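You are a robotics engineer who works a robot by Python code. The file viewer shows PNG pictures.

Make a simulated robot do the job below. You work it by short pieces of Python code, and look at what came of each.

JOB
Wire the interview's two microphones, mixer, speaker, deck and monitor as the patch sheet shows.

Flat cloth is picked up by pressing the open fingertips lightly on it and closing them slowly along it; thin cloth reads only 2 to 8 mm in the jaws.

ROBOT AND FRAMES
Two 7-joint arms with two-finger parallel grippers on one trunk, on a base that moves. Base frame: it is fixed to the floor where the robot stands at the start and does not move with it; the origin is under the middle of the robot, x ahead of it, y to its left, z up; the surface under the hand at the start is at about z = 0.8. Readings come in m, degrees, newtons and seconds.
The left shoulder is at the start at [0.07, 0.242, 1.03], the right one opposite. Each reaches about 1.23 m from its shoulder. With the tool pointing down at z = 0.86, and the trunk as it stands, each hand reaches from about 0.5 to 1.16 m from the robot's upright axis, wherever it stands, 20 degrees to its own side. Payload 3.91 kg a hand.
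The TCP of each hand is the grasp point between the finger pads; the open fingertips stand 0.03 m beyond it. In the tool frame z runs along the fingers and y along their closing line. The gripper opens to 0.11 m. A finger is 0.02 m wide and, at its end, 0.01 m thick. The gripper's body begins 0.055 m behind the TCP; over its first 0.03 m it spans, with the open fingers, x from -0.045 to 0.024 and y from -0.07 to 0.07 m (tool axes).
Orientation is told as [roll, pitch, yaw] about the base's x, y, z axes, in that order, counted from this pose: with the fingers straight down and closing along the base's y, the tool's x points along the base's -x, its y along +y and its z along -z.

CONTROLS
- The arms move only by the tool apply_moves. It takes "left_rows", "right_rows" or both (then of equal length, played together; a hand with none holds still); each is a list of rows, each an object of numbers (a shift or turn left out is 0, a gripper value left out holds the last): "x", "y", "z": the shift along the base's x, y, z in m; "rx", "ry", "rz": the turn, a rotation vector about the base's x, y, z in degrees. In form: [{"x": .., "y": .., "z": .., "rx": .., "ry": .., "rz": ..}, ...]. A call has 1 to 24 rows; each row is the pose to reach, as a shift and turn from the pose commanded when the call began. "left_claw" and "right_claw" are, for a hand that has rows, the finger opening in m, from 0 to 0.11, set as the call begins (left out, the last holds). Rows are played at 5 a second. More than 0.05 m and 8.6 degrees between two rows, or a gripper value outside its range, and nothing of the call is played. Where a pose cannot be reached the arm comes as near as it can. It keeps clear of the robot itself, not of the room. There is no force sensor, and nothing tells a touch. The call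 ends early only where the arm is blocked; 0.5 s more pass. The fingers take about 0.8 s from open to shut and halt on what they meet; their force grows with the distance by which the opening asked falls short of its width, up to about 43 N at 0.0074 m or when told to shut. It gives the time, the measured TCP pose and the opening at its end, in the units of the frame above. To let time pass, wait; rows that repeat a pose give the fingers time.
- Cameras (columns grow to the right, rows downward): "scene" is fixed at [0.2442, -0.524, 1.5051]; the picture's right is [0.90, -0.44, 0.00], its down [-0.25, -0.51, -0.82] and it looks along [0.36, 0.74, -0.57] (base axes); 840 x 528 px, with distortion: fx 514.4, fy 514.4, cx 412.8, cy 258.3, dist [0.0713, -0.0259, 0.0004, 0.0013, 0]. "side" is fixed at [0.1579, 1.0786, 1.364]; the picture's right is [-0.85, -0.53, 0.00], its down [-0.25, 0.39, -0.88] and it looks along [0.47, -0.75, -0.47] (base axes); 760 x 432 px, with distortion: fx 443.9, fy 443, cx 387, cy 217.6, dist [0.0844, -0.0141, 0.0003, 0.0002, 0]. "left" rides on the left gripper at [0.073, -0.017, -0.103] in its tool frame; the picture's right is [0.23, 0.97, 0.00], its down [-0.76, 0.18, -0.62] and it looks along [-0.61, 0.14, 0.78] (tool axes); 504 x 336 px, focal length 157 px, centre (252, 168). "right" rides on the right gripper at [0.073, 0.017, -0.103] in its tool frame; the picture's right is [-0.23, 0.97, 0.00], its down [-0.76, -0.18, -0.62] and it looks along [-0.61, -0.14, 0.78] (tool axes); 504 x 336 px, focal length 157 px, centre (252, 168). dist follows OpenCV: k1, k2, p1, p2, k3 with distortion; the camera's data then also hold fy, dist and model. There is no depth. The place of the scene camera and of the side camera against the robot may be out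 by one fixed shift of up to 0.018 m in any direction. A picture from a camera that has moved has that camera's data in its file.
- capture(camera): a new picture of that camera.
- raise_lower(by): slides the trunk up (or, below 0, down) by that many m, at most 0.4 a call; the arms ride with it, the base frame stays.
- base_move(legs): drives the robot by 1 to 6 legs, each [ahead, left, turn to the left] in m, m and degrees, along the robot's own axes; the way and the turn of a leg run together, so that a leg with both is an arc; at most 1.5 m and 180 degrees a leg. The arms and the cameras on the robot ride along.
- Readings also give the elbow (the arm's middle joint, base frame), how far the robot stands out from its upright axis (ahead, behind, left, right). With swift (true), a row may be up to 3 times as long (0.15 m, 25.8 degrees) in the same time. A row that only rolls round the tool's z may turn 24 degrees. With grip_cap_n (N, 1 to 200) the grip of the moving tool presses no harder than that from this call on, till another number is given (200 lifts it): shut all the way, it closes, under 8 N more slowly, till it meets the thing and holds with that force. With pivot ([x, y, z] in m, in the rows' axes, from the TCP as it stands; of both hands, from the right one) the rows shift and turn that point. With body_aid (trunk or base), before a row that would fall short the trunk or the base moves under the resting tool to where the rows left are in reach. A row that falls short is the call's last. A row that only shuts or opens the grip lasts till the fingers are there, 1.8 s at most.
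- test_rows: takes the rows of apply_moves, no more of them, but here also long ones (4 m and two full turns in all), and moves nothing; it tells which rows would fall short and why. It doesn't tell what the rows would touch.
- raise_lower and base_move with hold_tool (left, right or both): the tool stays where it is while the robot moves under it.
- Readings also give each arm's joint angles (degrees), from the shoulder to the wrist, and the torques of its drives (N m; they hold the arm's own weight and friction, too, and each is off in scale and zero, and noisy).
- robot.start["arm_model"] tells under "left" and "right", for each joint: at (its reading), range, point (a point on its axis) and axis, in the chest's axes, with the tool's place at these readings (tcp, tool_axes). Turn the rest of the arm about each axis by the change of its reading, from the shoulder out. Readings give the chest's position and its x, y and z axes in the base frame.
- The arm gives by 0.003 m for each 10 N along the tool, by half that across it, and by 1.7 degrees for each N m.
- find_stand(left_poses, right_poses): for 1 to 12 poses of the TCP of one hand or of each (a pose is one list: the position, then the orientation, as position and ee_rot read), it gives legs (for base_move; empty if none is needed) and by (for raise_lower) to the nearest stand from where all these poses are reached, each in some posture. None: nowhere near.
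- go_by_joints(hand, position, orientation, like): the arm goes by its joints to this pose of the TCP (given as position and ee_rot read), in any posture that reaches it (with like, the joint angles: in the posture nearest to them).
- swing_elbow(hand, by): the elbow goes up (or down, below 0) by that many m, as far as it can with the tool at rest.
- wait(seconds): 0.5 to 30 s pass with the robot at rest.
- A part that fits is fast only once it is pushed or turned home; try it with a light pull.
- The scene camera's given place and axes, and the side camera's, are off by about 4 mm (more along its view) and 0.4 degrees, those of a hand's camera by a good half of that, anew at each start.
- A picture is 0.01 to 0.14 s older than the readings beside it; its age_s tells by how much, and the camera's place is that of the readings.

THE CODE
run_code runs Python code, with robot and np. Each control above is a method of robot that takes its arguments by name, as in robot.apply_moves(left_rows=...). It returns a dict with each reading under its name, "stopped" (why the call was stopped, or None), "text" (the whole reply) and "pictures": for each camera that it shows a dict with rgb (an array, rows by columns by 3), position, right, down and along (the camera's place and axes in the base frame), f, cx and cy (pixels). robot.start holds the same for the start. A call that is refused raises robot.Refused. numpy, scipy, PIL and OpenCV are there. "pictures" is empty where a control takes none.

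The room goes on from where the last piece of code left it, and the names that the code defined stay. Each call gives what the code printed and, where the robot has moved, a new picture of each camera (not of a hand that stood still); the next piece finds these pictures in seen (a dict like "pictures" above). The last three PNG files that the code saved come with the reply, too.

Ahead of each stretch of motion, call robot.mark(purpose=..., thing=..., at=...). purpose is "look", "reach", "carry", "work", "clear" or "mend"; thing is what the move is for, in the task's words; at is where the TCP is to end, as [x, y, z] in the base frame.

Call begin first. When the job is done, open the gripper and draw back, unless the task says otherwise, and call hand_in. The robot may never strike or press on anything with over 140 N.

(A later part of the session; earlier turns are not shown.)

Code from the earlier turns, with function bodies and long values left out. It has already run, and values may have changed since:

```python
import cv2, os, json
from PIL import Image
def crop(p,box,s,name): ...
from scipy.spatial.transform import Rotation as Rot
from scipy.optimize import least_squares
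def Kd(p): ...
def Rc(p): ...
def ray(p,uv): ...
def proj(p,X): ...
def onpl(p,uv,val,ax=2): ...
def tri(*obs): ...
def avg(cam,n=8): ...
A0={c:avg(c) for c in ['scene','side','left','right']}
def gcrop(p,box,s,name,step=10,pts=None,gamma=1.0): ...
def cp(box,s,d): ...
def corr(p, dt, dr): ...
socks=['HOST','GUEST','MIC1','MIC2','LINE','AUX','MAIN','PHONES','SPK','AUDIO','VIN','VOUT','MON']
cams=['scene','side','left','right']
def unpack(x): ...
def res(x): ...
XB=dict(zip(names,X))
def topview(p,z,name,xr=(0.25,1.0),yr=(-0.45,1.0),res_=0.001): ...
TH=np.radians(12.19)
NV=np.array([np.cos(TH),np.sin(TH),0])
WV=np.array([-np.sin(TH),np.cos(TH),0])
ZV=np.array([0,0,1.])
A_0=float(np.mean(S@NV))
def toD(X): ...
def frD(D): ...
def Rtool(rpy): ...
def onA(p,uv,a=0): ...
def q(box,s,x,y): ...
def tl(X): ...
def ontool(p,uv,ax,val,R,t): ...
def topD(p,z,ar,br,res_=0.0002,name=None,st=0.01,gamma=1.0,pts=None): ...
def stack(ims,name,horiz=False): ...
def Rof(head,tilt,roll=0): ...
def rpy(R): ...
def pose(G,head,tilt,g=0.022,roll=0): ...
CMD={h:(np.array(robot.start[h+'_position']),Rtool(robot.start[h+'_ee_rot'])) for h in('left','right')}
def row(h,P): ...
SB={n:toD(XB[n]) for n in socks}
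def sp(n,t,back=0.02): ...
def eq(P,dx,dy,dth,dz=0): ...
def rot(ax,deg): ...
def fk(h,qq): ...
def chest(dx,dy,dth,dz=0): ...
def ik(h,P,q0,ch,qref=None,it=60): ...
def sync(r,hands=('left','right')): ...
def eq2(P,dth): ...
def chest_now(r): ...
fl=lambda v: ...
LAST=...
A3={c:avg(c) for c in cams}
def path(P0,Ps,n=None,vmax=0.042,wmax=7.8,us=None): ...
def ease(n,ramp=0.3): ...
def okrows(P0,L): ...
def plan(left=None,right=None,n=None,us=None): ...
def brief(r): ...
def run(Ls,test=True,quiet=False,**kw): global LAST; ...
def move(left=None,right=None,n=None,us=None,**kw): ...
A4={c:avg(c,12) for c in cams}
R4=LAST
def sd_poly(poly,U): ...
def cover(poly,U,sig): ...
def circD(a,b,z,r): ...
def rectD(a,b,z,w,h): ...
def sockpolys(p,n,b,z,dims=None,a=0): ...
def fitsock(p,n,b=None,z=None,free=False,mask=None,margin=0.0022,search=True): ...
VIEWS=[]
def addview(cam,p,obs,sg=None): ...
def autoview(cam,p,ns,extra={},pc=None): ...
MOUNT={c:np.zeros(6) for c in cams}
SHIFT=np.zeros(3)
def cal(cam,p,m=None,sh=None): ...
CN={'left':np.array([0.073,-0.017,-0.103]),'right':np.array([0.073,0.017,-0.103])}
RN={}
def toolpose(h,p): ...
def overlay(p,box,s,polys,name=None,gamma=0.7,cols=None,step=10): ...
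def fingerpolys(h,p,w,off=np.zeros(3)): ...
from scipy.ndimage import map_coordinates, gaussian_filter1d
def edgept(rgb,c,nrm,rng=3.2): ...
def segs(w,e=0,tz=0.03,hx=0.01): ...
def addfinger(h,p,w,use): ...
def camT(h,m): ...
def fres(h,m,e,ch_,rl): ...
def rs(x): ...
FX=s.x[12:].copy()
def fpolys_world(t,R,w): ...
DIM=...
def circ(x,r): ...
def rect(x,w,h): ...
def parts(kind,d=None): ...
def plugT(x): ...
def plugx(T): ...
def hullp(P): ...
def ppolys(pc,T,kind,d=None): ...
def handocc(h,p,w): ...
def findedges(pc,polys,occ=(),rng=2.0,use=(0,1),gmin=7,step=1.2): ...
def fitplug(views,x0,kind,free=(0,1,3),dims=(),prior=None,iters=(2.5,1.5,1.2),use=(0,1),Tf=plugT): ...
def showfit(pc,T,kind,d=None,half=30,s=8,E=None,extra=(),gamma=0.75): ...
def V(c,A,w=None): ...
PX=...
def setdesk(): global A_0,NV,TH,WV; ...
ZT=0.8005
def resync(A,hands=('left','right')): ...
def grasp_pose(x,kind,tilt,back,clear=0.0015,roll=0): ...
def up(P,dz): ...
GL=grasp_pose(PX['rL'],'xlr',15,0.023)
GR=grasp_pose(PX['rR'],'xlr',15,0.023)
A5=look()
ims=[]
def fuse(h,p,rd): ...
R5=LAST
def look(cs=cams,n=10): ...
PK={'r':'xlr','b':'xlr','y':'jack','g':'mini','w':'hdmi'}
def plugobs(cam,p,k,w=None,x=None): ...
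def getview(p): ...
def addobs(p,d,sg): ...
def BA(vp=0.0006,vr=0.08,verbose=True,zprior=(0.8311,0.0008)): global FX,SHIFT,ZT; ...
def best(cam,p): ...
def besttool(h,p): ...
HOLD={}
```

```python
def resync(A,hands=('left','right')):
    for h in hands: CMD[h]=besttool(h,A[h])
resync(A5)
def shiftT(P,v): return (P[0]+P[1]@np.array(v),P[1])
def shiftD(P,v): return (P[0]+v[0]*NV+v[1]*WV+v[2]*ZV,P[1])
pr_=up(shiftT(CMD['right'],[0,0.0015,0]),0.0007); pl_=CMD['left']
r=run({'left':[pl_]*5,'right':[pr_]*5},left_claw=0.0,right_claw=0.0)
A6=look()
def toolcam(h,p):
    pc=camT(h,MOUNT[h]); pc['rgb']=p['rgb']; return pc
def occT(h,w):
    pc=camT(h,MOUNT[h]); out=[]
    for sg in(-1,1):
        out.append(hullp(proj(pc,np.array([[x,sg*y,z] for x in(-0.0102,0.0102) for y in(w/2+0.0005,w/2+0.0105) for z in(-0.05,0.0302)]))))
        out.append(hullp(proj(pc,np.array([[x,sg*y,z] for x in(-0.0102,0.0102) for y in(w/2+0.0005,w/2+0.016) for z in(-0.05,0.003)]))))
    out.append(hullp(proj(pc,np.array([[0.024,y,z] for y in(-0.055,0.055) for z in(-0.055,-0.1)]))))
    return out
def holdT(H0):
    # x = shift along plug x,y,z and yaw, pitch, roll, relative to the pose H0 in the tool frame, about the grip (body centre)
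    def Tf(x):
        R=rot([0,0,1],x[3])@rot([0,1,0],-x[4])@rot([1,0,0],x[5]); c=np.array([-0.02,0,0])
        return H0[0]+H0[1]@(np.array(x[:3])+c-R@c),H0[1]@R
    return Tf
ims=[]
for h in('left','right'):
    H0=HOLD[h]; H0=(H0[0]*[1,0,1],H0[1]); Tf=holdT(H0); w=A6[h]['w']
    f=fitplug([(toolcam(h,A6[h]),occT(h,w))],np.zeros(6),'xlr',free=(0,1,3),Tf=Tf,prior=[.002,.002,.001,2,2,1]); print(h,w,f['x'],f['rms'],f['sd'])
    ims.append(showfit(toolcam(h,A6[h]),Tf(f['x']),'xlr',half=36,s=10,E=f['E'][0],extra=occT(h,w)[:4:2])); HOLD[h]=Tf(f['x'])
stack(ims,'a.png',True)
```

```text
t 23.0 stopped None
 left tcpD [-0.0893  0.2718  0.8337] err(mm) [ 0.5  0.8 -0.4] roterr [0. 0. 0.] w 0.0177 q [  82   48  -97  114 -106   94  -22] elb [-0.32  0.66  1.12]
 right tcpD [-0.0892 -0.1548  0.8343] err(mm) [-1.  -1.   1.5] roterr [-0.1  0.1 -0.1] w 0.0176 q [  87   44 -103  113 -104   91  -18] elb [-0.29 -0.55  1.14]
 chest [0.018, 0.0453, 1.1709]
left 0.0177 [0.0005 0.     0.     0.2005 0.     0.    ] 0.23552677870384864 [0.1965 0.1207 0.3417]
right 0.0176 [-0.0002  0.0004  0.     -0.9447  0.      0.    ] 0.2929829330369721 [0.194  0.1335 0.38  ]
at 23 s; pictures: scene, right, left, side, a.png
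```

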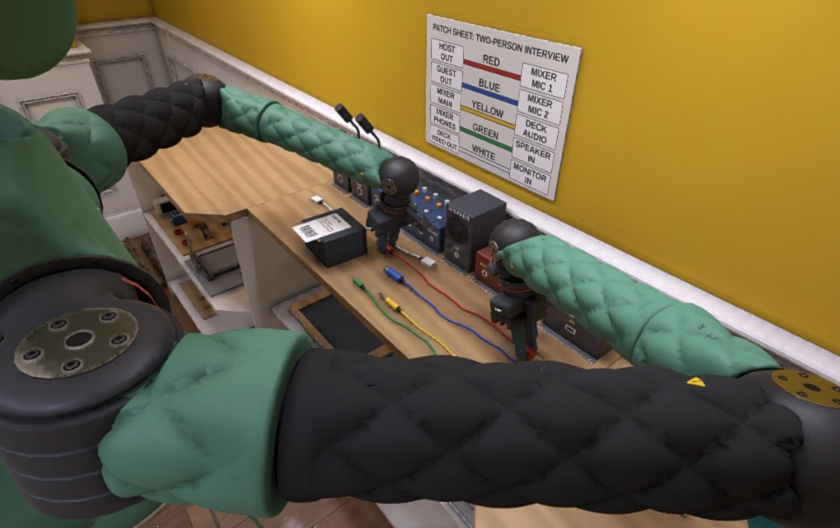

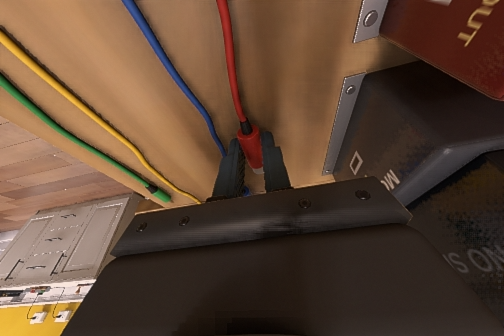

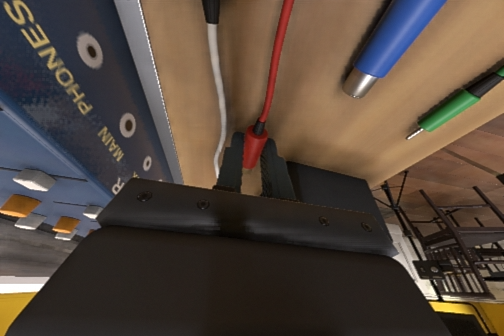

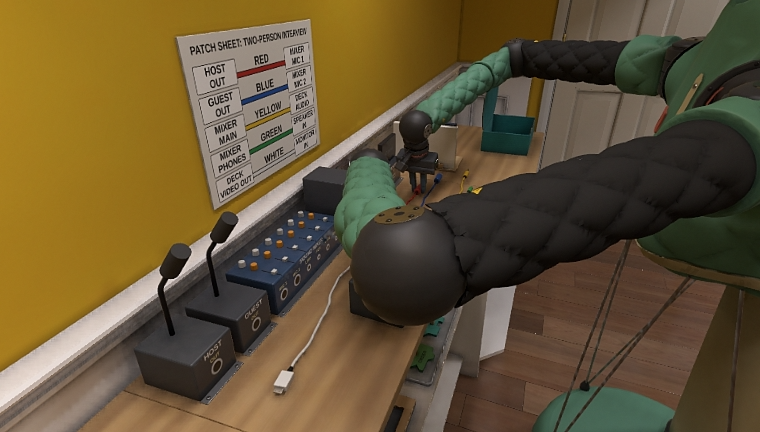

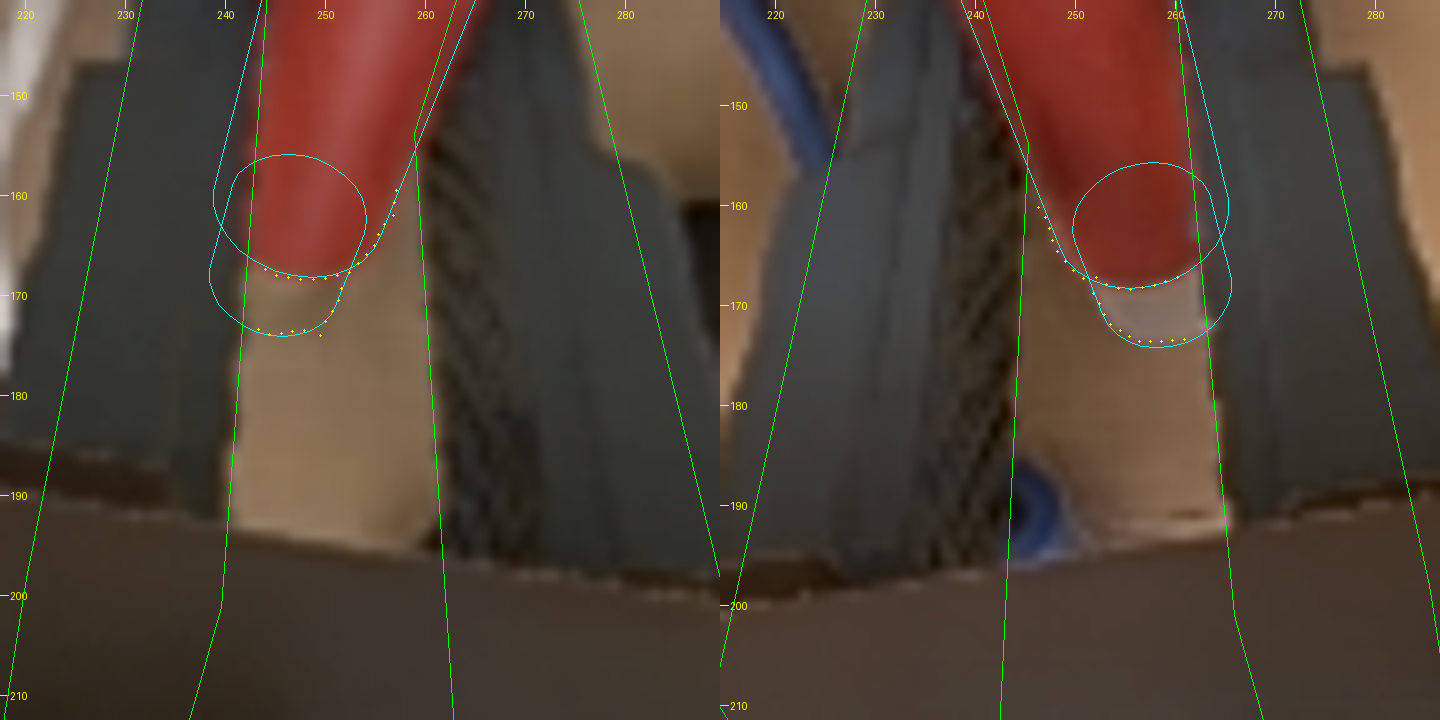

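```python
def track(cam,pref,pnew,name,half=7,plane='z'):
    """follow a planar patch from a reference view into a new one"""
    a=best(cam if isinstance(cam,str) else cam[0],pref); b=best(cam if isinstance(cam,str) else cam[1],pnew); X=XB[name]
    u0=getview(pref)['obs'][name]; c=proj(b,X); nrm=ZV if plane=='z' else NV
    g=np.stack(np.meshgrid(np.arange(-half,half+1),np.arange(-half,half+1)),-1).reshape(-1,2).astype(float)
    K,_=Kd(b); d=np.c_[(c+g-[b['cx'],b['cy']])/b['f'],np.ones(len(g))]@Rc(b); W=b['position']+d*(((X-b['position'])@nrm)/(d@nrm))[:,None]
    ur=proj(a,W)+(u0-proj(a,X)); ga=a['rgb'].astype(float).mean(2); gb=b['rgb'].astype(float).mean(2)
    Tm=map_coordinates(ga,[ur[:,1],ur[:,0]],order=3,mode='nearest'); Tm=(Tm-Tm.mean())/Tm.std()
    from scipy.ndimage import spline_filter
    gbs=spline_filter(gb,3)
    def rs(s):
        P=c+g+s; I=map_coordinates(gbs,[P[:,1],P[:,0]],order=3,mode='nearest',prefilter=False); return (I-I.mean())/I.std()-Tm
    s0=min([np.array([i,j],float) for i in range(-3,4) for j in range(-3,4)],key=lambda s:np.sum(rs(s)**2))
    s=least_squares(rs,s0+0.01); return c+s.x,np.sqrt(np.mean(s.fun**2))
autoview('left',A6['left'],['PHONES','MAIN','AUX']); autoview('right',A6['right'],['MON'])
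o={}
for n in('s_dR','s_mL','c_dR','c_mL'):
    o[n],e=track('right',A5['right'],A6['right'],n); print(n,o[n]-getview(A5['right'])['obs'][n],round(e,2))
addobs(A6['right'],o,0.2); BA(verbose=False)
def holdfrom(h,p,kind,H0):
    """plug rests on the desk while held: fit in the tool frame with its height given by the camera's"""
    t,R=besttool(h,p); Tw=(t+R@H0[0],R@H0[1]); x=plugx(Tw); x[2]=ZT+DIM[kind]['r']; x[4]=x[5]=0
    Tw=plugT(x); H=(R.T@(Tw[0]-t),R.T@Tw[1]); yaw=np.degrees(np.arctan2(H[1][1,0],np.hypot(H[1][0,0],H[1][2,0])))
    H=(H[0]*[1,0,1],H[1]@rot([0,0,1],-yaw)); Tf=holdT(H)
    f=fitplug([(toolcam(h,p),occT(h,p['w']))],np.zeros(6),kind,free=(0,1,3),Tf=Tf,prior=[.002,.001,.001,0.3,2,1]); H=Tf(f['x'])
    print(h,'hold',H[0]*1e3,'fit',f['x'][[0,1]]*1e3,f['x'][3],'rms',round(f['rms'],2)); return H
for h in('left','right'): HOLD[h]=holdfrom(h,A6[h],'xlr',HOLD[h])
resync(A6)
def tool_for(h,x):
    T=plugT(list(x)+[0]*(6-len(x))); R=T[1]@HOLD[h][1].T; return T[0]-R@HOLD[h][0],R
def tool_grip(h,G,head,back=0.022,pitch=0):
    R=plugT([0,0,0,head,pitch,0])[1]; return tool_for(h,list(toD(frD(G)+R[:,0]*back))+[head,pitch])
def at_sock(h,n,kind,gap,db=0,dz=0): return tool_for(h,[-(DIM[kind]['Ln']+gap),SB[n][1]+db,SB[n][2]+dz,0,0])
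def boot(h,P,kind): return P[0]+P[1]@(HOLD[h][0]-HOLD[h][1][:,0]*(DIM[kind]['L']+0.011))
Lp=[tool_grip('left',(-0.09,0.283,0.87),88),tool_grip('left',(-0.09,0.45,0.945),60),tool_grip('left',(-0.075,0.61,0.90),12),at_sock('left','HOST','xlr',0.006)]
Rp=[tool_grip('right',(-0.088,-0.125,0.87),-88),tool_grip('right',(-0.09,0.09,0.945),-60),tool_grip('right',(-0.085,0.35,0.925),-15),at_sock('right','MIC1','xlr',0.025,dz=0.01)]
us=[0,0.12,0.45,0.8,1]
Ls=plan(Lp,Rp,us=dict(left=us,right=us))
print(len(Ls['left']),np.round([np.linalg.norm(boot('left',a,'xlr')-boot('right',b,'xlr')) for a,b in zip([CMD['left']]+Ls['left'],[CMD['right']]+Ls['right'])],3))
for h in Ls: print(h,np.array([toD(P[0]) for P in Ls[h]]).round(3).tolist())
print(robot.test_rows(**{h+'_rows':[row(h,P) for P in Ls[h]] for h in Ls})['text'])
```

```text
s_dR [-4.8787 -0.4651] 0.35
s_mL [-3.0685 -0.9617] 0.38
c_dR [-4.0381 -0.9629] 0.5
c_mL [-3.3864 -1.1261] 0.65
left hold [-22.7823  -0.0104  31.0905] fit [-0.2132 -0.0035] -0.01976346777579331 rms 0.22
right hold [-22.0987  -0.2942  30.6806] fit [ 1.3429 -0.2189] -0.2155896646737082 rms 0.34
24 [0.379 0.379 0.376 0.369 0.357 0.341 0.328 0.321 0.318 0.315 0.312 0.306 0.299 0.292 0.285 0.277 0.269 0.257 0.243 0.228 0.214 0.202 0.194 0.19
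 0.19 ]
left [[-0.089, 0.272, 0.835], [-0.089, 0.272, 0.842], [-0.09, 0.272, 0.858], [-0.09, 0.273, 0.88], [-0.09, 0.276, 0.9], [-0.091, 0.29, 0.917], [-0.092, 0.315, 0.933], [-0.093, 0.346, 0.947], [-0.093, 0.38, 0.959], [-0.094, 0.414, 0.966], [-0.094, 0.443, 0.969], [-0.094, 0.47, 0.968], [-0.093, 0.5, 0.964], [-0.092, 0.529, 0.958], [-0.09, 0.557, 0.95], [-0.088, 0.581, 0.941], [-0.085, 0.6, 0.931], [-0.082, 0.611, 0.921], [-0.076, 0.618, 0.907], [-0.067, 0.625, 0.889], [-0.059, 0.628, 0.873], [-0.053, 0.629, 0.861], [-0.05, 0.629, 0.857], [-0.05, 0.629, 0.856]]
right [[-0.088, -0.154, 0.835], [-0.088, -0.151, 0.842], [-0.088, -0.144, 0.858], [-0.088, -0.13, 0.88], [-0.088, -0.11, 0.899], [-0.089, -0.084, 0.917], [-0.09, -0.052, 0.933], [-0.091, -0.017, 0.947], [-0.092, 0.021, 0.958], [-0.093, 0.059, 0.966], [-0.094, 0.096, 0.969], [-0.094, 0.134, 0.968], [-0.093, 0.174, 0.967], [-0.093, 0.215, 0.965], [-0.093, 0.256, 0.961], [-0.093, 0.295, 0.957], [-0.092, 0.33, 0.953], [-0.092, 0.36, 0.947], [-0.088, 0.386, 0.932], [-0.082, 0.409, 0.91], [-0.075, 0.426, 0.888], [-0.071, 0.437, 0.873], [-0.069, 0.441, 0.866], [-0.068, 0.441, 0.866]]
every row is in reach
at 23 s; pictures: scene, side
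```

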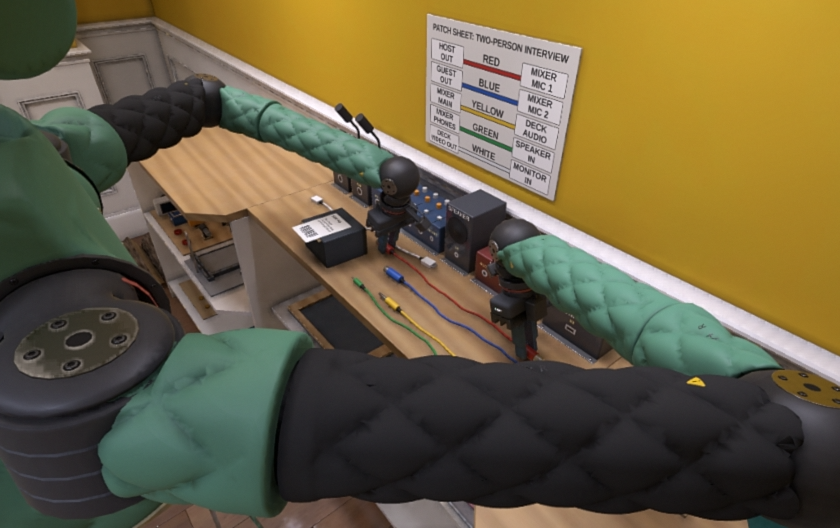

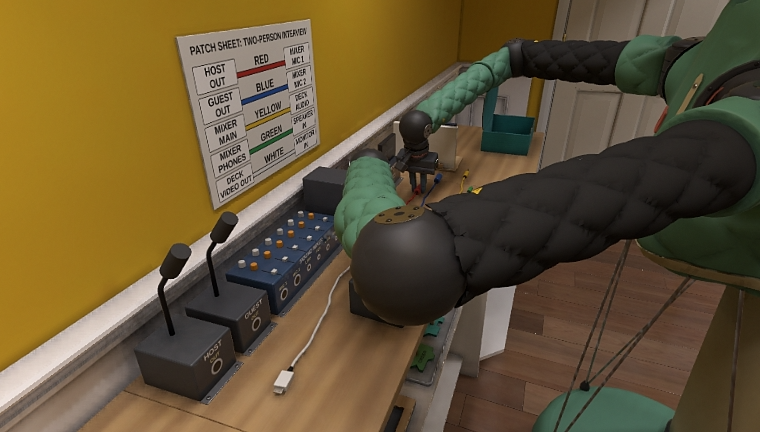

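```python
robot.mark(purpose='carry',thing='red cable to HOST OUT and MIXER MIC 1',at=fl(Ls['left'][-1][0]))
r=run(Ls,test=False)
A7=look()
stack([gcrop(A7['left'],(130,90,370,230),4,None,gamma=0.7,step=20),gcrop(A7['right'],(130,90,504,230),4,None,gamma=0.7,step=20)],'a.png')
```

```text
t 28.9 stopped None
 left tcpD [-0.0508  0.6314  0.8554] err(mm) [-0.7  2.1 -0.5] roterr [-0.1  0.3  0.3] w 0.0177 q [  85   78  -98  104 -102   65 -151] elb [-0.56  0.8   1.15]
 right tcpD [-0.0711  0.4409  0.8661] err(mm) [-2.6 -0.2  0.6] roterr [-0.   0.4  0.1] w 0.0177 q [  88  -12 -100   75 -105   79  -90] elb [-0.19 -0.06  1.14]
 chest [0.0159, 0.0517, 1.1692]
at 29 s; pictures: scene, right, left, side, a.png
```

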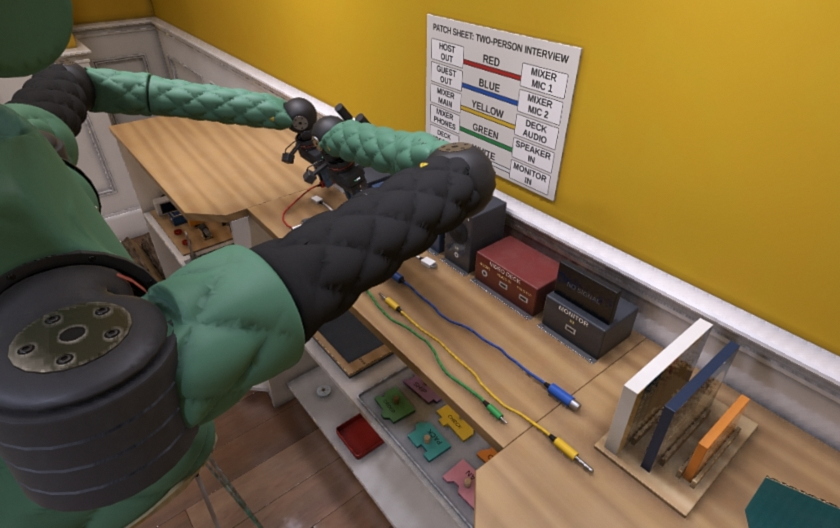

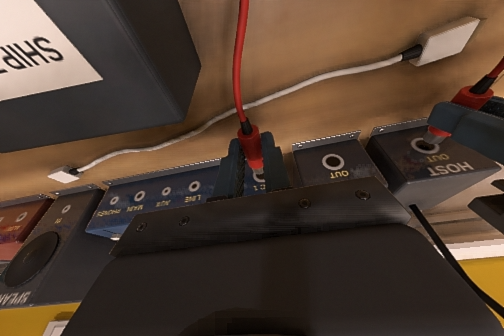

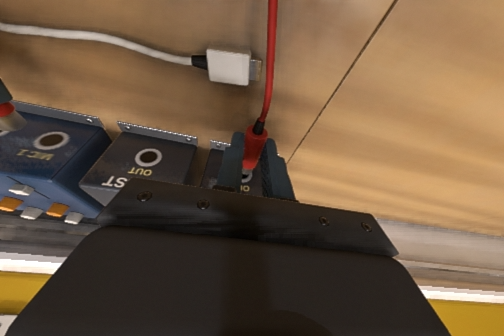

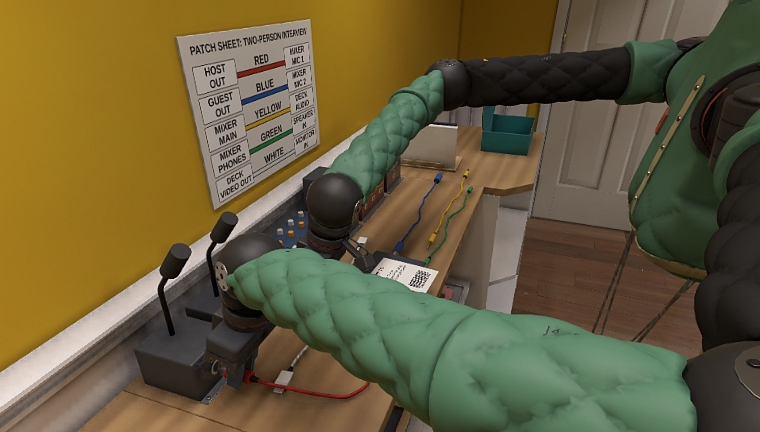

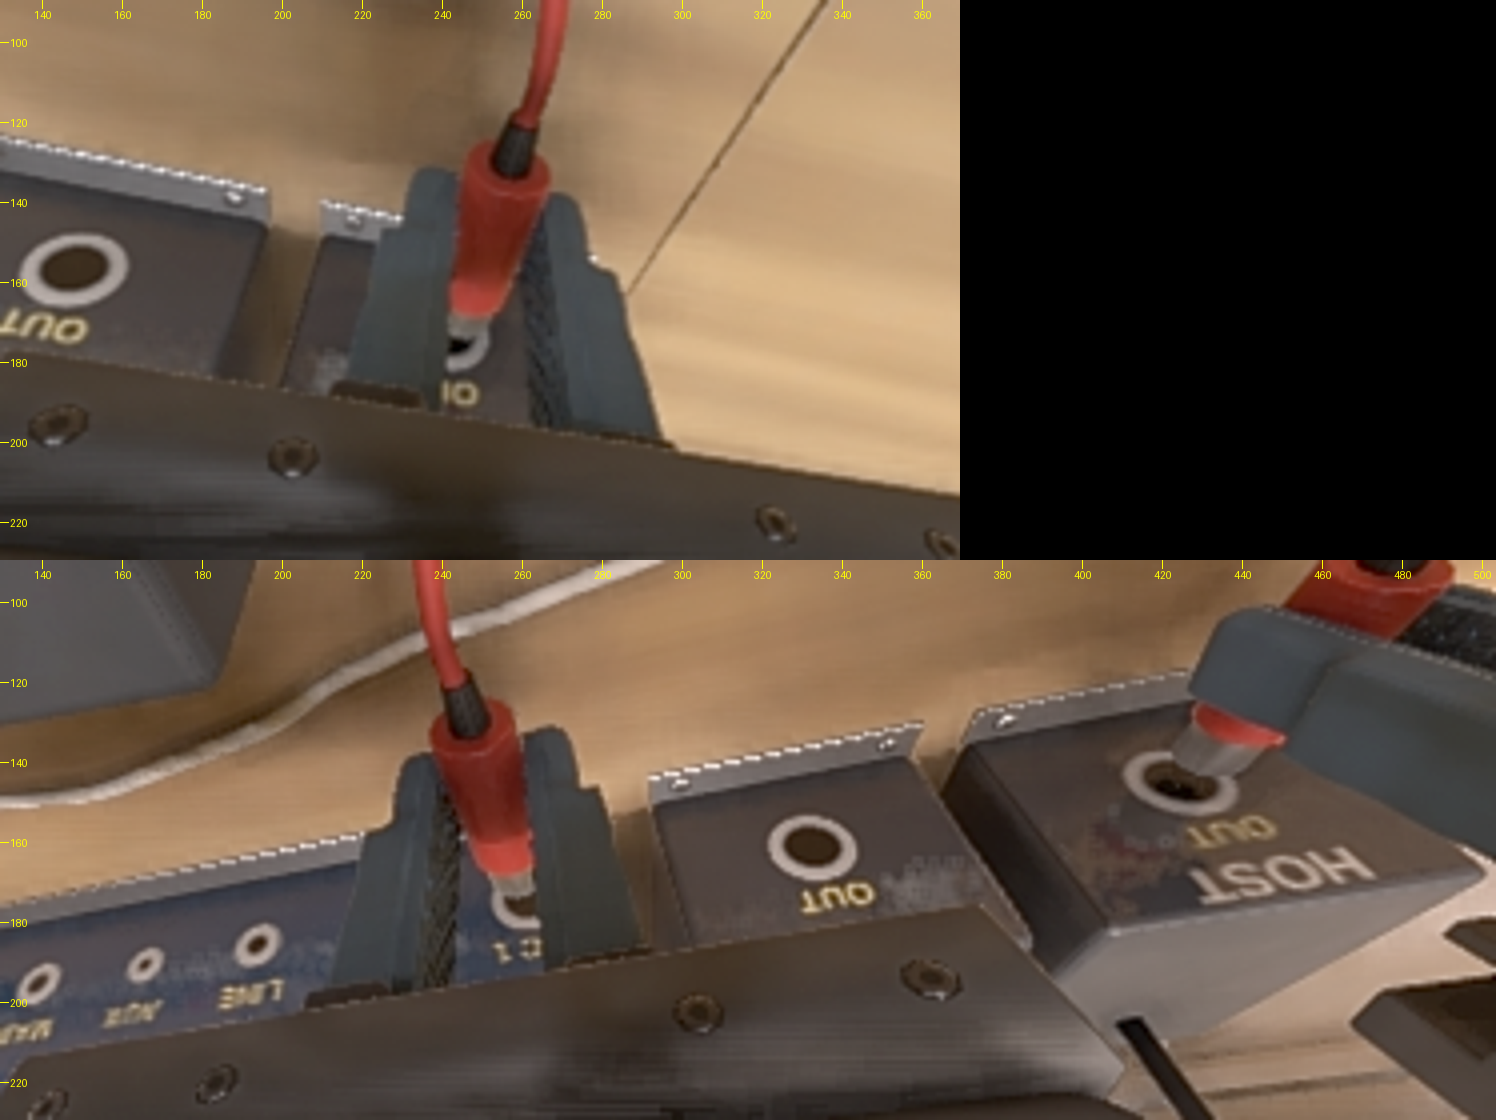

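```python
HK={'left':'xlr','right':'xlr'}
def handshapes(h,A):
    t,R=besttool(h,A[h]); w=A[h]['w']; S_=[]
    for sg in(-1,1):
        S_.append([[x,sg*y,z] for x in(-0.0102,0.0102) for y in(w/2+0.0005,w/2+0.0105) for z in(-0.05,0.0302)])
        S_.append([[x,sg*y,z] for x in(-0.0102,0.0102) for y in(w/2+0.0005,w/2+0.016) for z in(-0.055,0.003)])
    S_.append([[x,y,z] for x in(-0.024,0.024) for y in(-0.055,0.055) for z in(-0.055,-0.095)])
    return [t+np.array(Q)@R.T for Q in S_]
def heldT(h,A):
    t,R=besttool(h,A[h]); return t+R@HOLD[h][0],R@HOLD[h][1]
def occs(c,A,plugs=()):
    pc=best(c,A[c]); out=[]
    for h in('left','right'):
        if h not in A: continue
        Q=handshapes(h,A)
        if h in plugs and HK.get(h): T=heldT(h,A); Q+=[T[0]+q_@T[1].T for q_ in parts(HK[h])]
        for W in Q:
            if ((W-pc['position'])@pc['along']).min()>0.015: out.append(hullp(proj(pc,W)))
    return out
PLUGGED={}
def ringmask(c,A,extra=()):
    H,W=A[c]['rgb'].shape[:2]; m=np.zeros((H,W),np.uint8); pc=best(c,A[c]); po=occs(c,A,('left','right'))+list(extra)
    for n,kind in PLUGGED.items():
        T=plugT([0,SB[n][1],SB[n][2],0,0,0])
        if ((T[0]-0.07*NV-pc['position'])@pc['along'])>0.015: po+=ppolys(pc,T,kind)
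    for Q in po: cv2.fillConvexPoly(m,np.round(np.clip(Q,-5000,5000)*16).astype(np.int32),1,shift=4)
    return cv2.dilate(m,np.ones((3,3),np.uint8))==0
def localize(c,A,ns=None,skip=(),minfrac=0.6,verbose=True):
    """fit the visible socket rings of a hand picture and correct its pose"""
    p=A[c]; H,W=p['rgb'].shape[:2]
    for it in range(2):
        pc=best(c,p); m=ringmask(c,A); o={}; sg={}
        for n in (ns or socks):
            if n in skip or n in PLUGGED or (XB[n]-pc['position'])@pc['along']<0.03: continue
            Q=sockpolys(pc,n,SB[n][1],SB[n][2])[0]
            if Q[:,0].min()<2 or Q[:,1].min()<2 or Q[:,0].max()>W-3 or Q[:,1].max()>H-3 or cv2.contourArea(Q.astype(np.float32))<22: continue
            Qi=np.round(Q).astype(int); fr=m[Qi[:,1],Qi[:,0]].mean()
            if fr<minfrac: continue
            f=fitsock(pc,n,mask=m)
            if f and f['rms']<0.5*f['con'] and abs(f['b']-SB[n][1])<0.005 and abs(f['z']-SB[n][2])<0.005: o[n]=f['uv']; sg[n]=0.12 if fr>0.95 else 0.25
        if not o: print('no rings',c); return
        base=cal(c,p); X=np.array([XB[n] for n in o]); U=np.array(list(o.values())); S_=np.array(list(sg.values()))[:,None]
        s=least_squares(lambda d:np.r_[d[:3]/0.0006,d[3:]/np.radians(0.08),((proj(corr(base,d[:3],d[3:]),X)-U)/S_).ravel()],np.zeros(6),x_scale=0.001,loss='soft_l1',f_scale=2); p['d']=s.x
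    vs=[v for v in VIEWS if v['p'] is p]
    if vs: vs[0]['obs'].update(o); vs[0]['sg'].update(sg)
    else: addview(c,p,o,sg)
    if verbose: print(c,'d',(s.x[:3]*1e3).round(2),np.degrees(s.x[3:]).round(2),{n:(proj(best(c,p),XB[n])-o[n]).round(1).tolist() for n in o})
localize('left',A7); localize('right',A7); BA()
def report(h,A,n):
    T=heldT(h,A); x=plugx(T); tip=toD(T[0]+T[1][:,0]*DIM[HK[h]]['Ln'])
    print(h,'tip - socket (a,b,z) mm',((tip-SB[n])*1e3).round(2),'head,pitch,roll',x[3:].round(2)); return tip-SB[n],x
def refit(h,A,others=(),prior=[.001,.001,.0007,0.5,1.0,1],free=(0,1,2,3,4),update=False,use=(0,1)):
    t,R=besttool(h,A[h]); Tf0=holdT(HOLD[h]); 
    def Tf(x): H=Tf0(x); return t+R@H[0],R@H[1]
    vs=[(best(c,A[c]),occs(c,A)) for c in (h,)+tuple(others)]
    f=fitplug(vs,np.zeros(6),HK[h],free=free,Tf=Tf,prior=prior,iters=(2,1.3,1.2),use=use); T=Tf(f['x'])
    print(h,others,'refit dx',(f['x'][:3]*1e3).round(2),f['x'][3:].round(2),'rms',round(f['rms'],2),'sd',f['sd'].round(2),'tip',(toD(T[0]+T[1][:,0]*DIM[HK[h]]['Ln'])*1e3).round(2))
    if update: HOLD[h]=Tf0(f['x'])
    return f,T,vs
def showalign(h,A,n,cs,T=None,E=None,name='a.png',half=None):
    T=T or heldT(h,A); ims=[]
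    for i,c in enumerate(cs):
        pc=best(c,A[c]); hf=half or (36 if c in('left','right') else 22)
        ims.append(showfit(pc,T,HK[h],half=hf,s=560/(2*hf),E=E[i] if E else None,extra=sockpolys(pc,n,SB[n][1],SB[n][2])))
    return stack(ims,name,True)
report('left',A7,'HOST'); report('right',A7,'MIC1')
refit('left',A7); refit('left',A7,('right',)); f,T,vs=refit('left',A7,('right','side')); 
showalign('left',A7,'HOST',('left','right','side'),T,f['E'])
```

```text
left d [-0.96  0.37 -0.3 ] [ 0.03  0.04 -0.04] {'GUEST': [0.1, 0.0], 'MIC1': [-0.0, -0.1]}
right d [-0.29  0.84  0.25] [-0.08 -0.02 -0.04] {'HOST': [-0.0, -0.1], 'GUEST': [-0.0, -0.0], 'LINE': [0.1, -0.0], 'AUX': [0.1, -0.0], 'MAIN': [0.0, 0.0], 'PHONES': [-0.1, 0.1], 'SPK': [-0.0, -0.0], 'AUDIO': [-0.0, -0.0]}
shift [-0.0068 -0.0084 -0.0066] cost 74.8 FX [ 0.8394  0.3445 -0.    ] TH 12.127765373285113 0.7941032313635163 ZT 0.8009914583962471
scene [-0.63  1.85 -0.07] [-0.24 -0.15  0.11]
side [-0.37 -0.88 -0.17] [-0.12 -0.05  0.03]
left [-0.7  -1.07 -0.23] [-0.12  0.15  0.09]
right [-0.53 -1.27 -0.48] [-0.24  0.18  0.23]
left [ 0.56 -0.41 -0.1 ] [-0.04 -0.04  0.04] rms 0.05
right [ 0.15  0.75 -0.03] [ 0.03 -0.01  0.03] rms 0.26
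left [ 0.14 -0.02  0.23] [-0.   -0.01  0.  ] rms 0.02
right [-0.88 -0.16 -0.03] [-0.03  0.04 -0.01] rms 0.15
left [ 0.42 -0.55 -0.4 ] [-0.03 -0.   -0.02] rms 0.01
right [-0.19 -0.   -0.08] [-0.02  0.01  0.03] rms 0.1
left [-0.58  0.   -0.28] [ 0.02  0.03 -0.04] rms 0.03
right [0.04 0.3  0.19] [-0.02 -0.02 -0.  ] rms 0.03
{'HOST': 629.0, 'GUEST': 528.8, 'MIC1': 440.8, 'MIC2': 392.8, 'LINE': 345.7, 'AUX': 302.8, 'MAIN': 259.8, 'PHONES': 216.8, 'SPK': 128.8, 'AUDIO': 38.7, 'VIN': -16.3, 'VOUT': -71.2, 'MON': -186.4} 0.8319484763199657
{'P_bL': [-138.5, 171.2, 810.1], 'P_bR': [-120.3, -261.2, 810.2], 'P_rL': [-89.5, 279.7, 810.2], 'P_rR': [-88.2, -161.4, 809.9], 's_dL': [-6.2, 58.7, 802.7], 'c_dR': [-11.9, -101.4, 801.3]}
left tip - socket (a,b,z) mm [-7.    2.36 -1.28] head,pitch,roll [ 0.23 -0.31  0.01]
right tip - socket (a,b,z) mm [-27.03   0.34  10.81] head,pitch,roll [ 0.08 -0.37  0.01]
left () refit dx [-0.21  0.11  0.38] [0.83 0.77 0.  ] rms 0.28 sd [0.64 0.18 0.68 0.43 0.99] tip [ -7.21 631.97 831.51]
left ('right',) refit dx [ 0.08  0.09 -0.06] [0.5  0.55 0.  ] rms 0.37 sd [0.17 0.15 0.15 0.32 0.3 ] tip [ -6.92 631.75 830.94]
left ('right', 'side') refit dx [ 0.05  0.08 -0.04] [0.5  0.58 0.  ] rms 0.36 sd [0.13 0.11 0.12 0.28 0.29] tip [ -6.95 631.74 830.97]
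at 29 s; pictures: a.png
```

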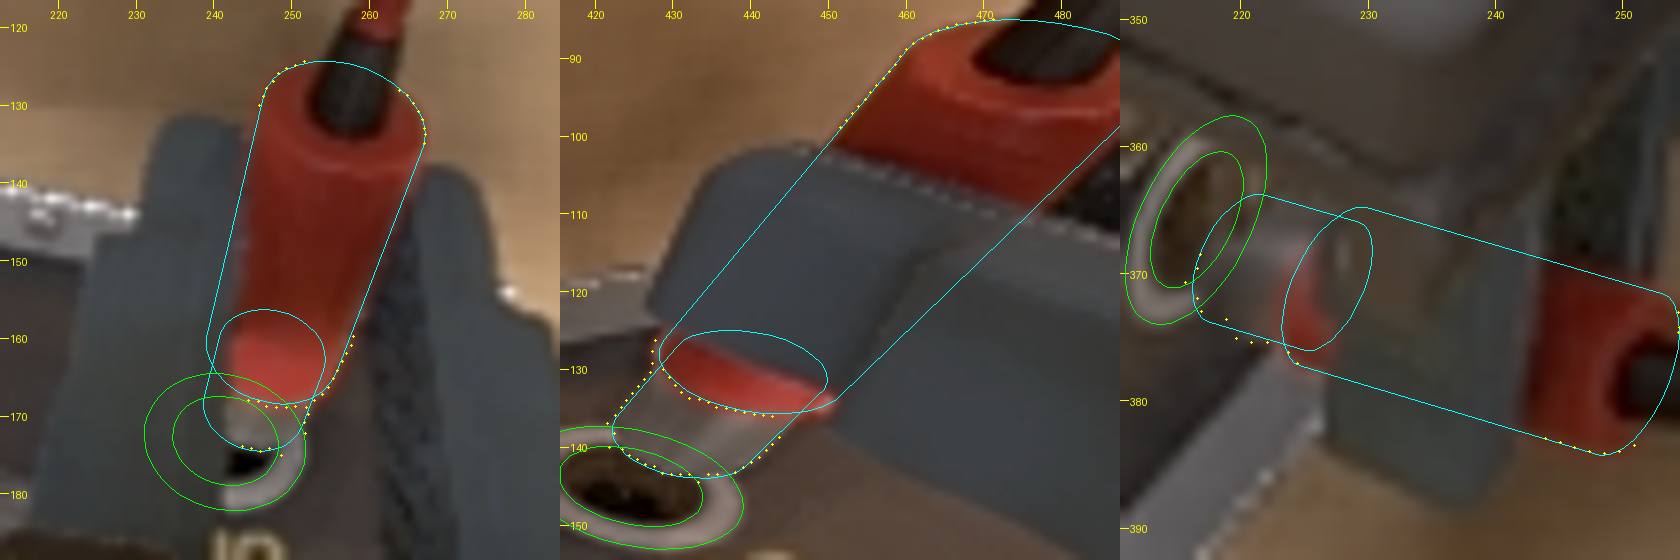

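```python
HOLD['left']=holdT(HOLD['left'])([0,0.00005,0,0.3,0.3,0])
resync(A7)
robot.mark(purpose='work',thing='red plug into HOST OUT',at=fl(at_sock('left','HOST','xlr',-0.014)[0]))
r=move(left=[at_sock('left','HOST','xlr',0.002)],n=4)
A8=look(['left','right','side']); localize('left',A8); localize('right',A8)
report('left',A8,'HOST'); f,T,vs=refit('left',A8,('right','side')); showalign('left',A8,'HOST',('left','right','side'),T,f['E'])
```

```text
t 29.9 stopped None
 left tcpD [-0.0474  0.6296  0.8564] err(mm) [-1.4  0.6  0.3] roterr [-0.   0.   0.1] w 0.0177 q [  85   78  -97  103 -102   65 -152] elb [-0.56  0.8   1.15]
 right tcpD [-0.0711  0.441   0.8658] err(mm) [-0.8 -0.2 -1. ] roterr [0. 0. 0.] w 0.0177 q [  88  -12 -100   75 -105   79  -90] elb [-0.19 -0.06  1.15]
 chest [0.0161, 0.0518, 1.1692]
left d [ 0.52 -0.05  0.04] [ 0.03 -0.01  0.01] {'GUEST': [-0.0, 0.0], 'MIC1': [0.0, -0.0]}
right d [0.06 0.29 0.16] [-0.04 -0.02  0.  ] {'HOST': [0.0, -0.1], 'GUEST': [-0.0, 0.0], 'LINE': [0.1, 0.0], 'AUX': [0.0, -0.0], 'MAIN': [0.0, 0.0], 'PHONES': [-0.1, 0.0], 'SPK': [-0.0, 0.0], 'AUDIO': [0.0, -0.0]}
left tip - socket (a,b,z) mm [-2.33  0.68  0.48] head,pitch,roll [ 0.09 -0.06 -0.03]
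left ('right', 'side') refit dx [ 0.47  0.   -0.17] [0.2  0.74 0.  ] rms 0.37 sd [0.16 0.13 0.14 0.27 0.33] tip [ -1.87 629.8  832.7 ]
at 30 s; pictures: scene, left, side, a.png
```

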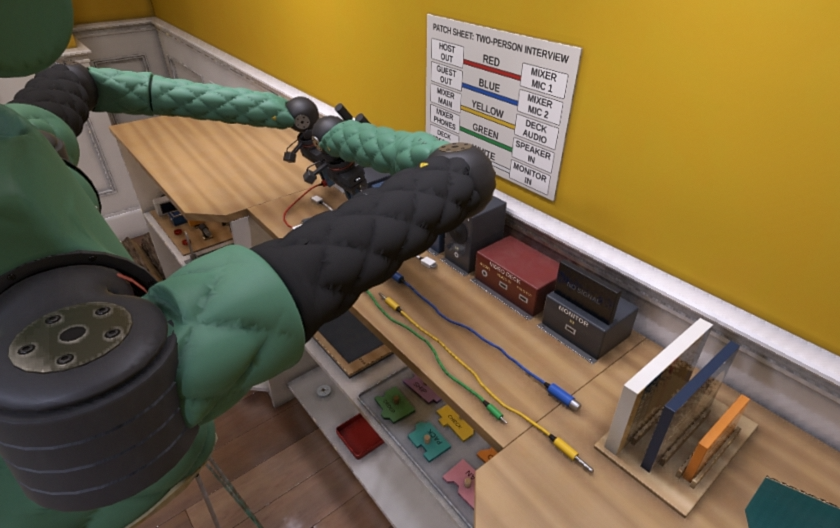

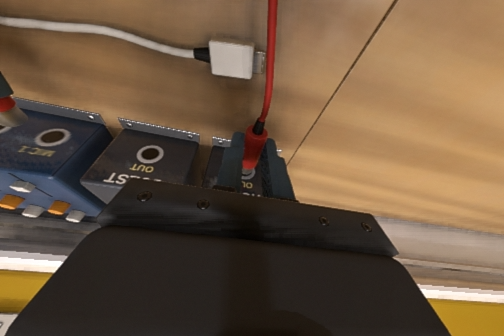

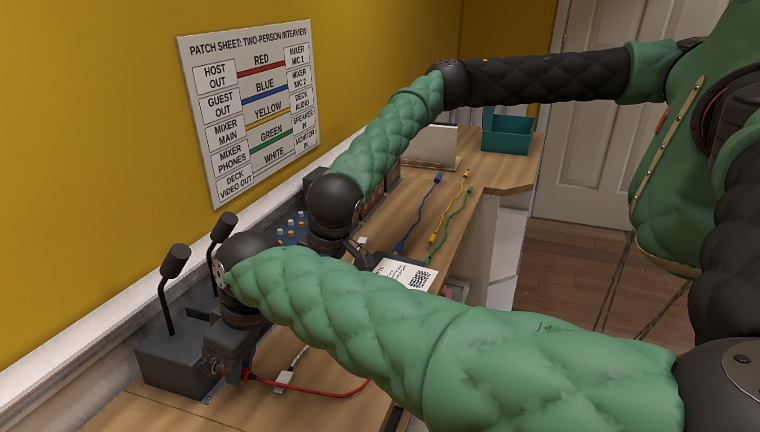

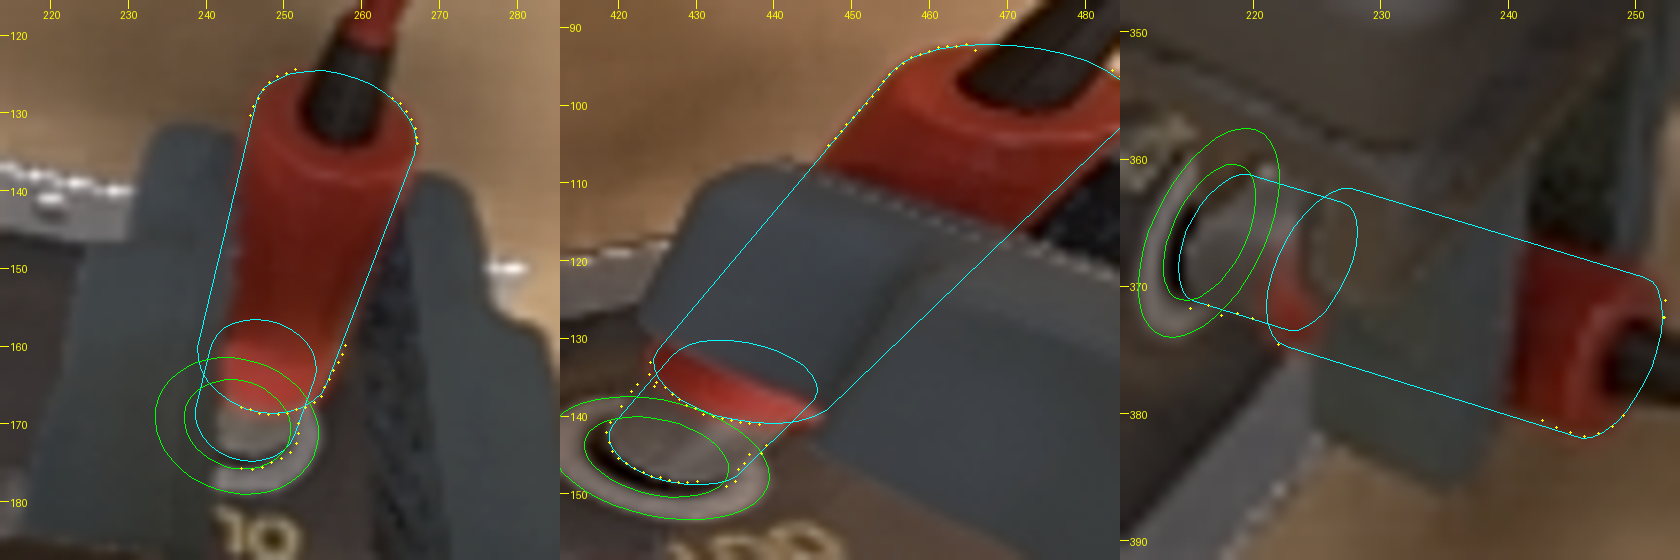

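```python
resync(A8,['left'])
r=move(left=[at_sock('left','HOST','xlr',0.001),at_sock('left','HOST','xlr',-0.005)],n=5,us=dict(left=[0,0.4,1]))
print(r['left_joint torques'])
A9=look(['left','right','side']); localize('left',A9); localize('right',A9)
report('left',A9,'HOST'); f,T,vs=refit('left',A9,('right','side'),use=(0,)); showalign('left',A9,'HOST',('left','right','side'),T,f['E'])
```

```text
t 31.1 stopped None
 left tcpD [-0.0405  0.6295  0.857 ] err(mm) [-1.5  0.6  0.9] roterr [-0.1  0.2  0.2] w 0.0177 q [  85   77  -97  102 -101   65 -152] elb [-0.55  0.8   1.15]
 right tcpD [-0.0713  0.4415  0.8659] err(mm) [-1.   0.3 -0.9] roterr [0.  0.  0.1] w 0.0177 q [  88  -12 -100   75 -105   79  -90] elb [-0.19 -0.06  1.15]
 chest [0.0158, 0.0521, 1.1691]
[29.95, 0.65, 21.61, 0.94, 0.21, -0.88, -0.1]
left d [-0.44 -0.25 -0.27] [ 0.01  0.03 -0.04] {'GUEST': [0.0, 0.0], 'MIC1': [-0.0, -0.0]}
right d [0.01 0.36 0.14] [-0.04 -0.02 -0.03] {'GUEST': [-0.0, 0.0], 'LINE': [0.0, -0.0], 'AUX': [0.0, -0.1], 'MAIN': [0.0, 0.0], 'PHONES': [-0.0, 0.0], 'SPK': [-0.0, 0.0], 'AUDIO': [-0.0, -0.0]}
left tip - socket (a,b,z) mm [3.66 0.14 0.05] head,pitch,roll [ 0.19 -0.27  0.07]
left ('right', 'side') refit dx [ 0.08 -0.04  0.13] [0.03 1.26 0.  ] rms 0.25 sd [0.18 0.14 0.19 0.34 0.51] tip [  3.73 629.11 832.88]
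at 31 s; pictures: scene, left, side, a.png
```

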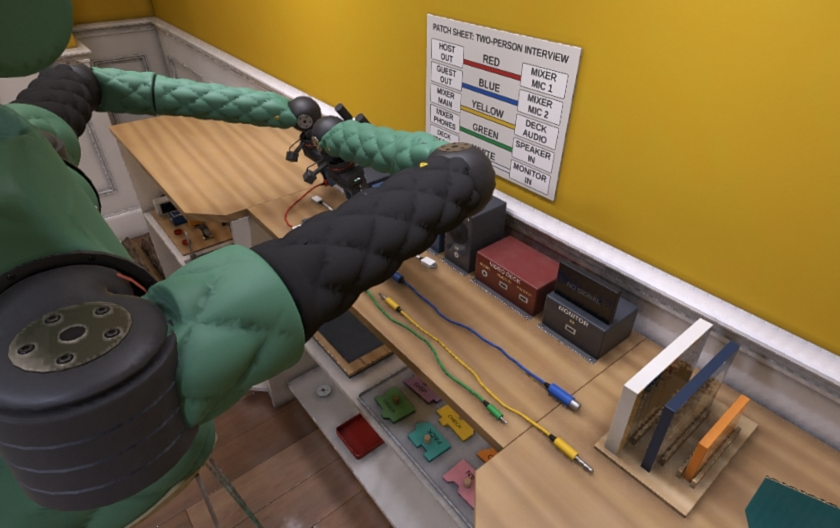

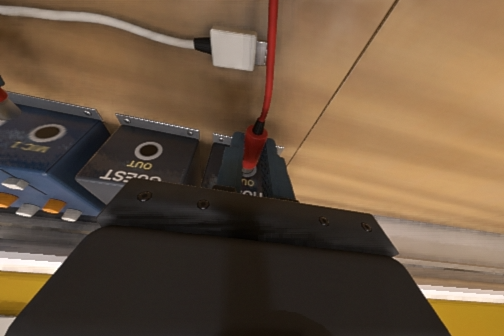

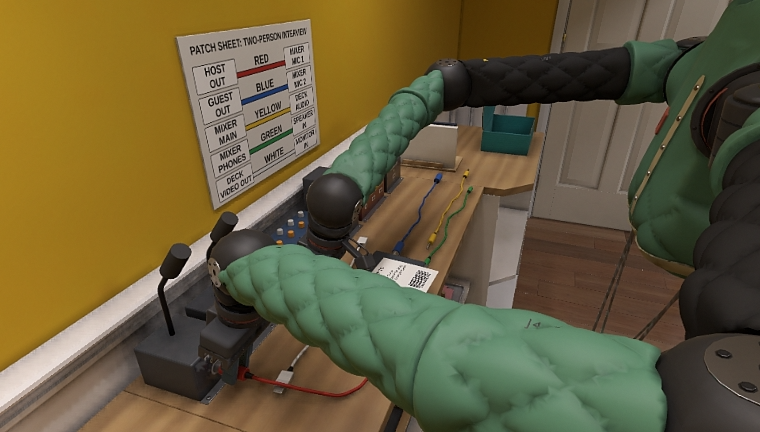

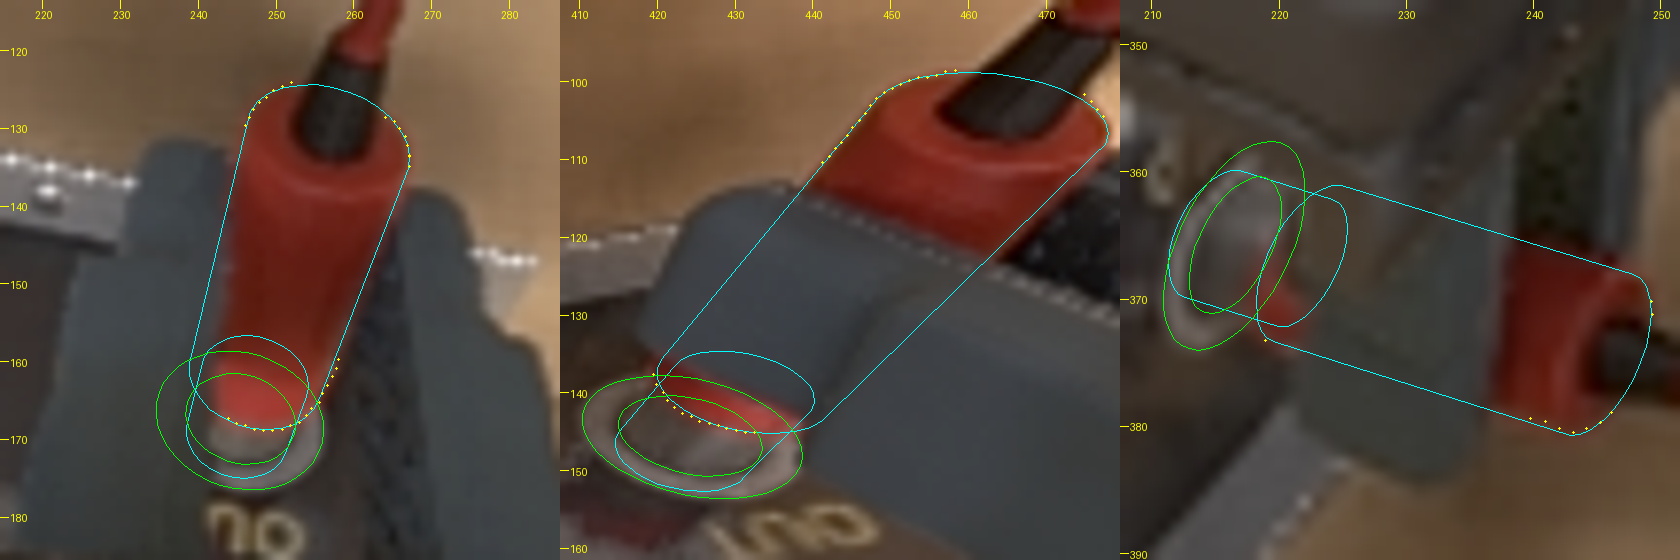

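```python
r=move(left=[at_sock('left','HOST','xlr',-0.0175)],n=6)
print(r['left_joint torques'])
A10=look(['left','right','side']); localize('left',A10); localize('right',A10)
report('left',A10,'HOST'); f,T,vs=refit('left',A10,('right','side'),use=(0,)); showalign('left',A10,'HOST',('left','right','side'),T,f['E'])
```

```text
t 32.5 stopped None
 left tcpD [-0.0288  0.629   0.8557] err(mm) [-2.3  0.1 -0.4] roterr [-0.2  0.4 -0. ] w 0.0177 q [  85   76  -97  101 -101   66 -153] elb [-0.54  0.8   1.15]
 right tcpD [-0.0712  0.4411  0.8658] err(mm) [-0.9 -0.1 -1. ] roterr [0.  0.1 0. ] w 0.0177 q [  88  -12 -100   75 -105   79  -90] elb [-0.19 -0.06  1.15]
 chest [0.0141, 0.0514, 1.1704]
[31.71, -0.79, 23.09, -0.4, -0.79, -2.29, -0.03]
left d [-0.39 -0.08 -0.03] [ 0.03  0.02 -0.05] {'GUEST': [0.0, 0.1], 'MIC1': [-0.0, -0.1]}
right d [0.06 0.28 0.21] [-0.03 -0.02  0.01] {'GUEST': [-0.0, -0.0], 'LINE': [0.0, -0.0], 'AUX': [0.0, -0.1], 'MAIN': [0.0, 0.0], 'PHONES': [-0.1, 0.0], 'SPK': [-0.0, 0.0], 'AUDIO': [0.0, -0.0]}
left tip - socket (a,b,z) mm [13.88  0.11 -0.15] head,pitch,roll [-0.04 -0.46 -0.08]
left ('right', 'side') refit dx [ 0.16 -0.17  0.08] [-0.41  0.73  0.  ] rms 0.2 sd [0.2  0.14 0.21 0.42 0.56] tip [ 14.04 628.69 832.31]
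at 33 s; pictures: scene, left, side, a.png
```

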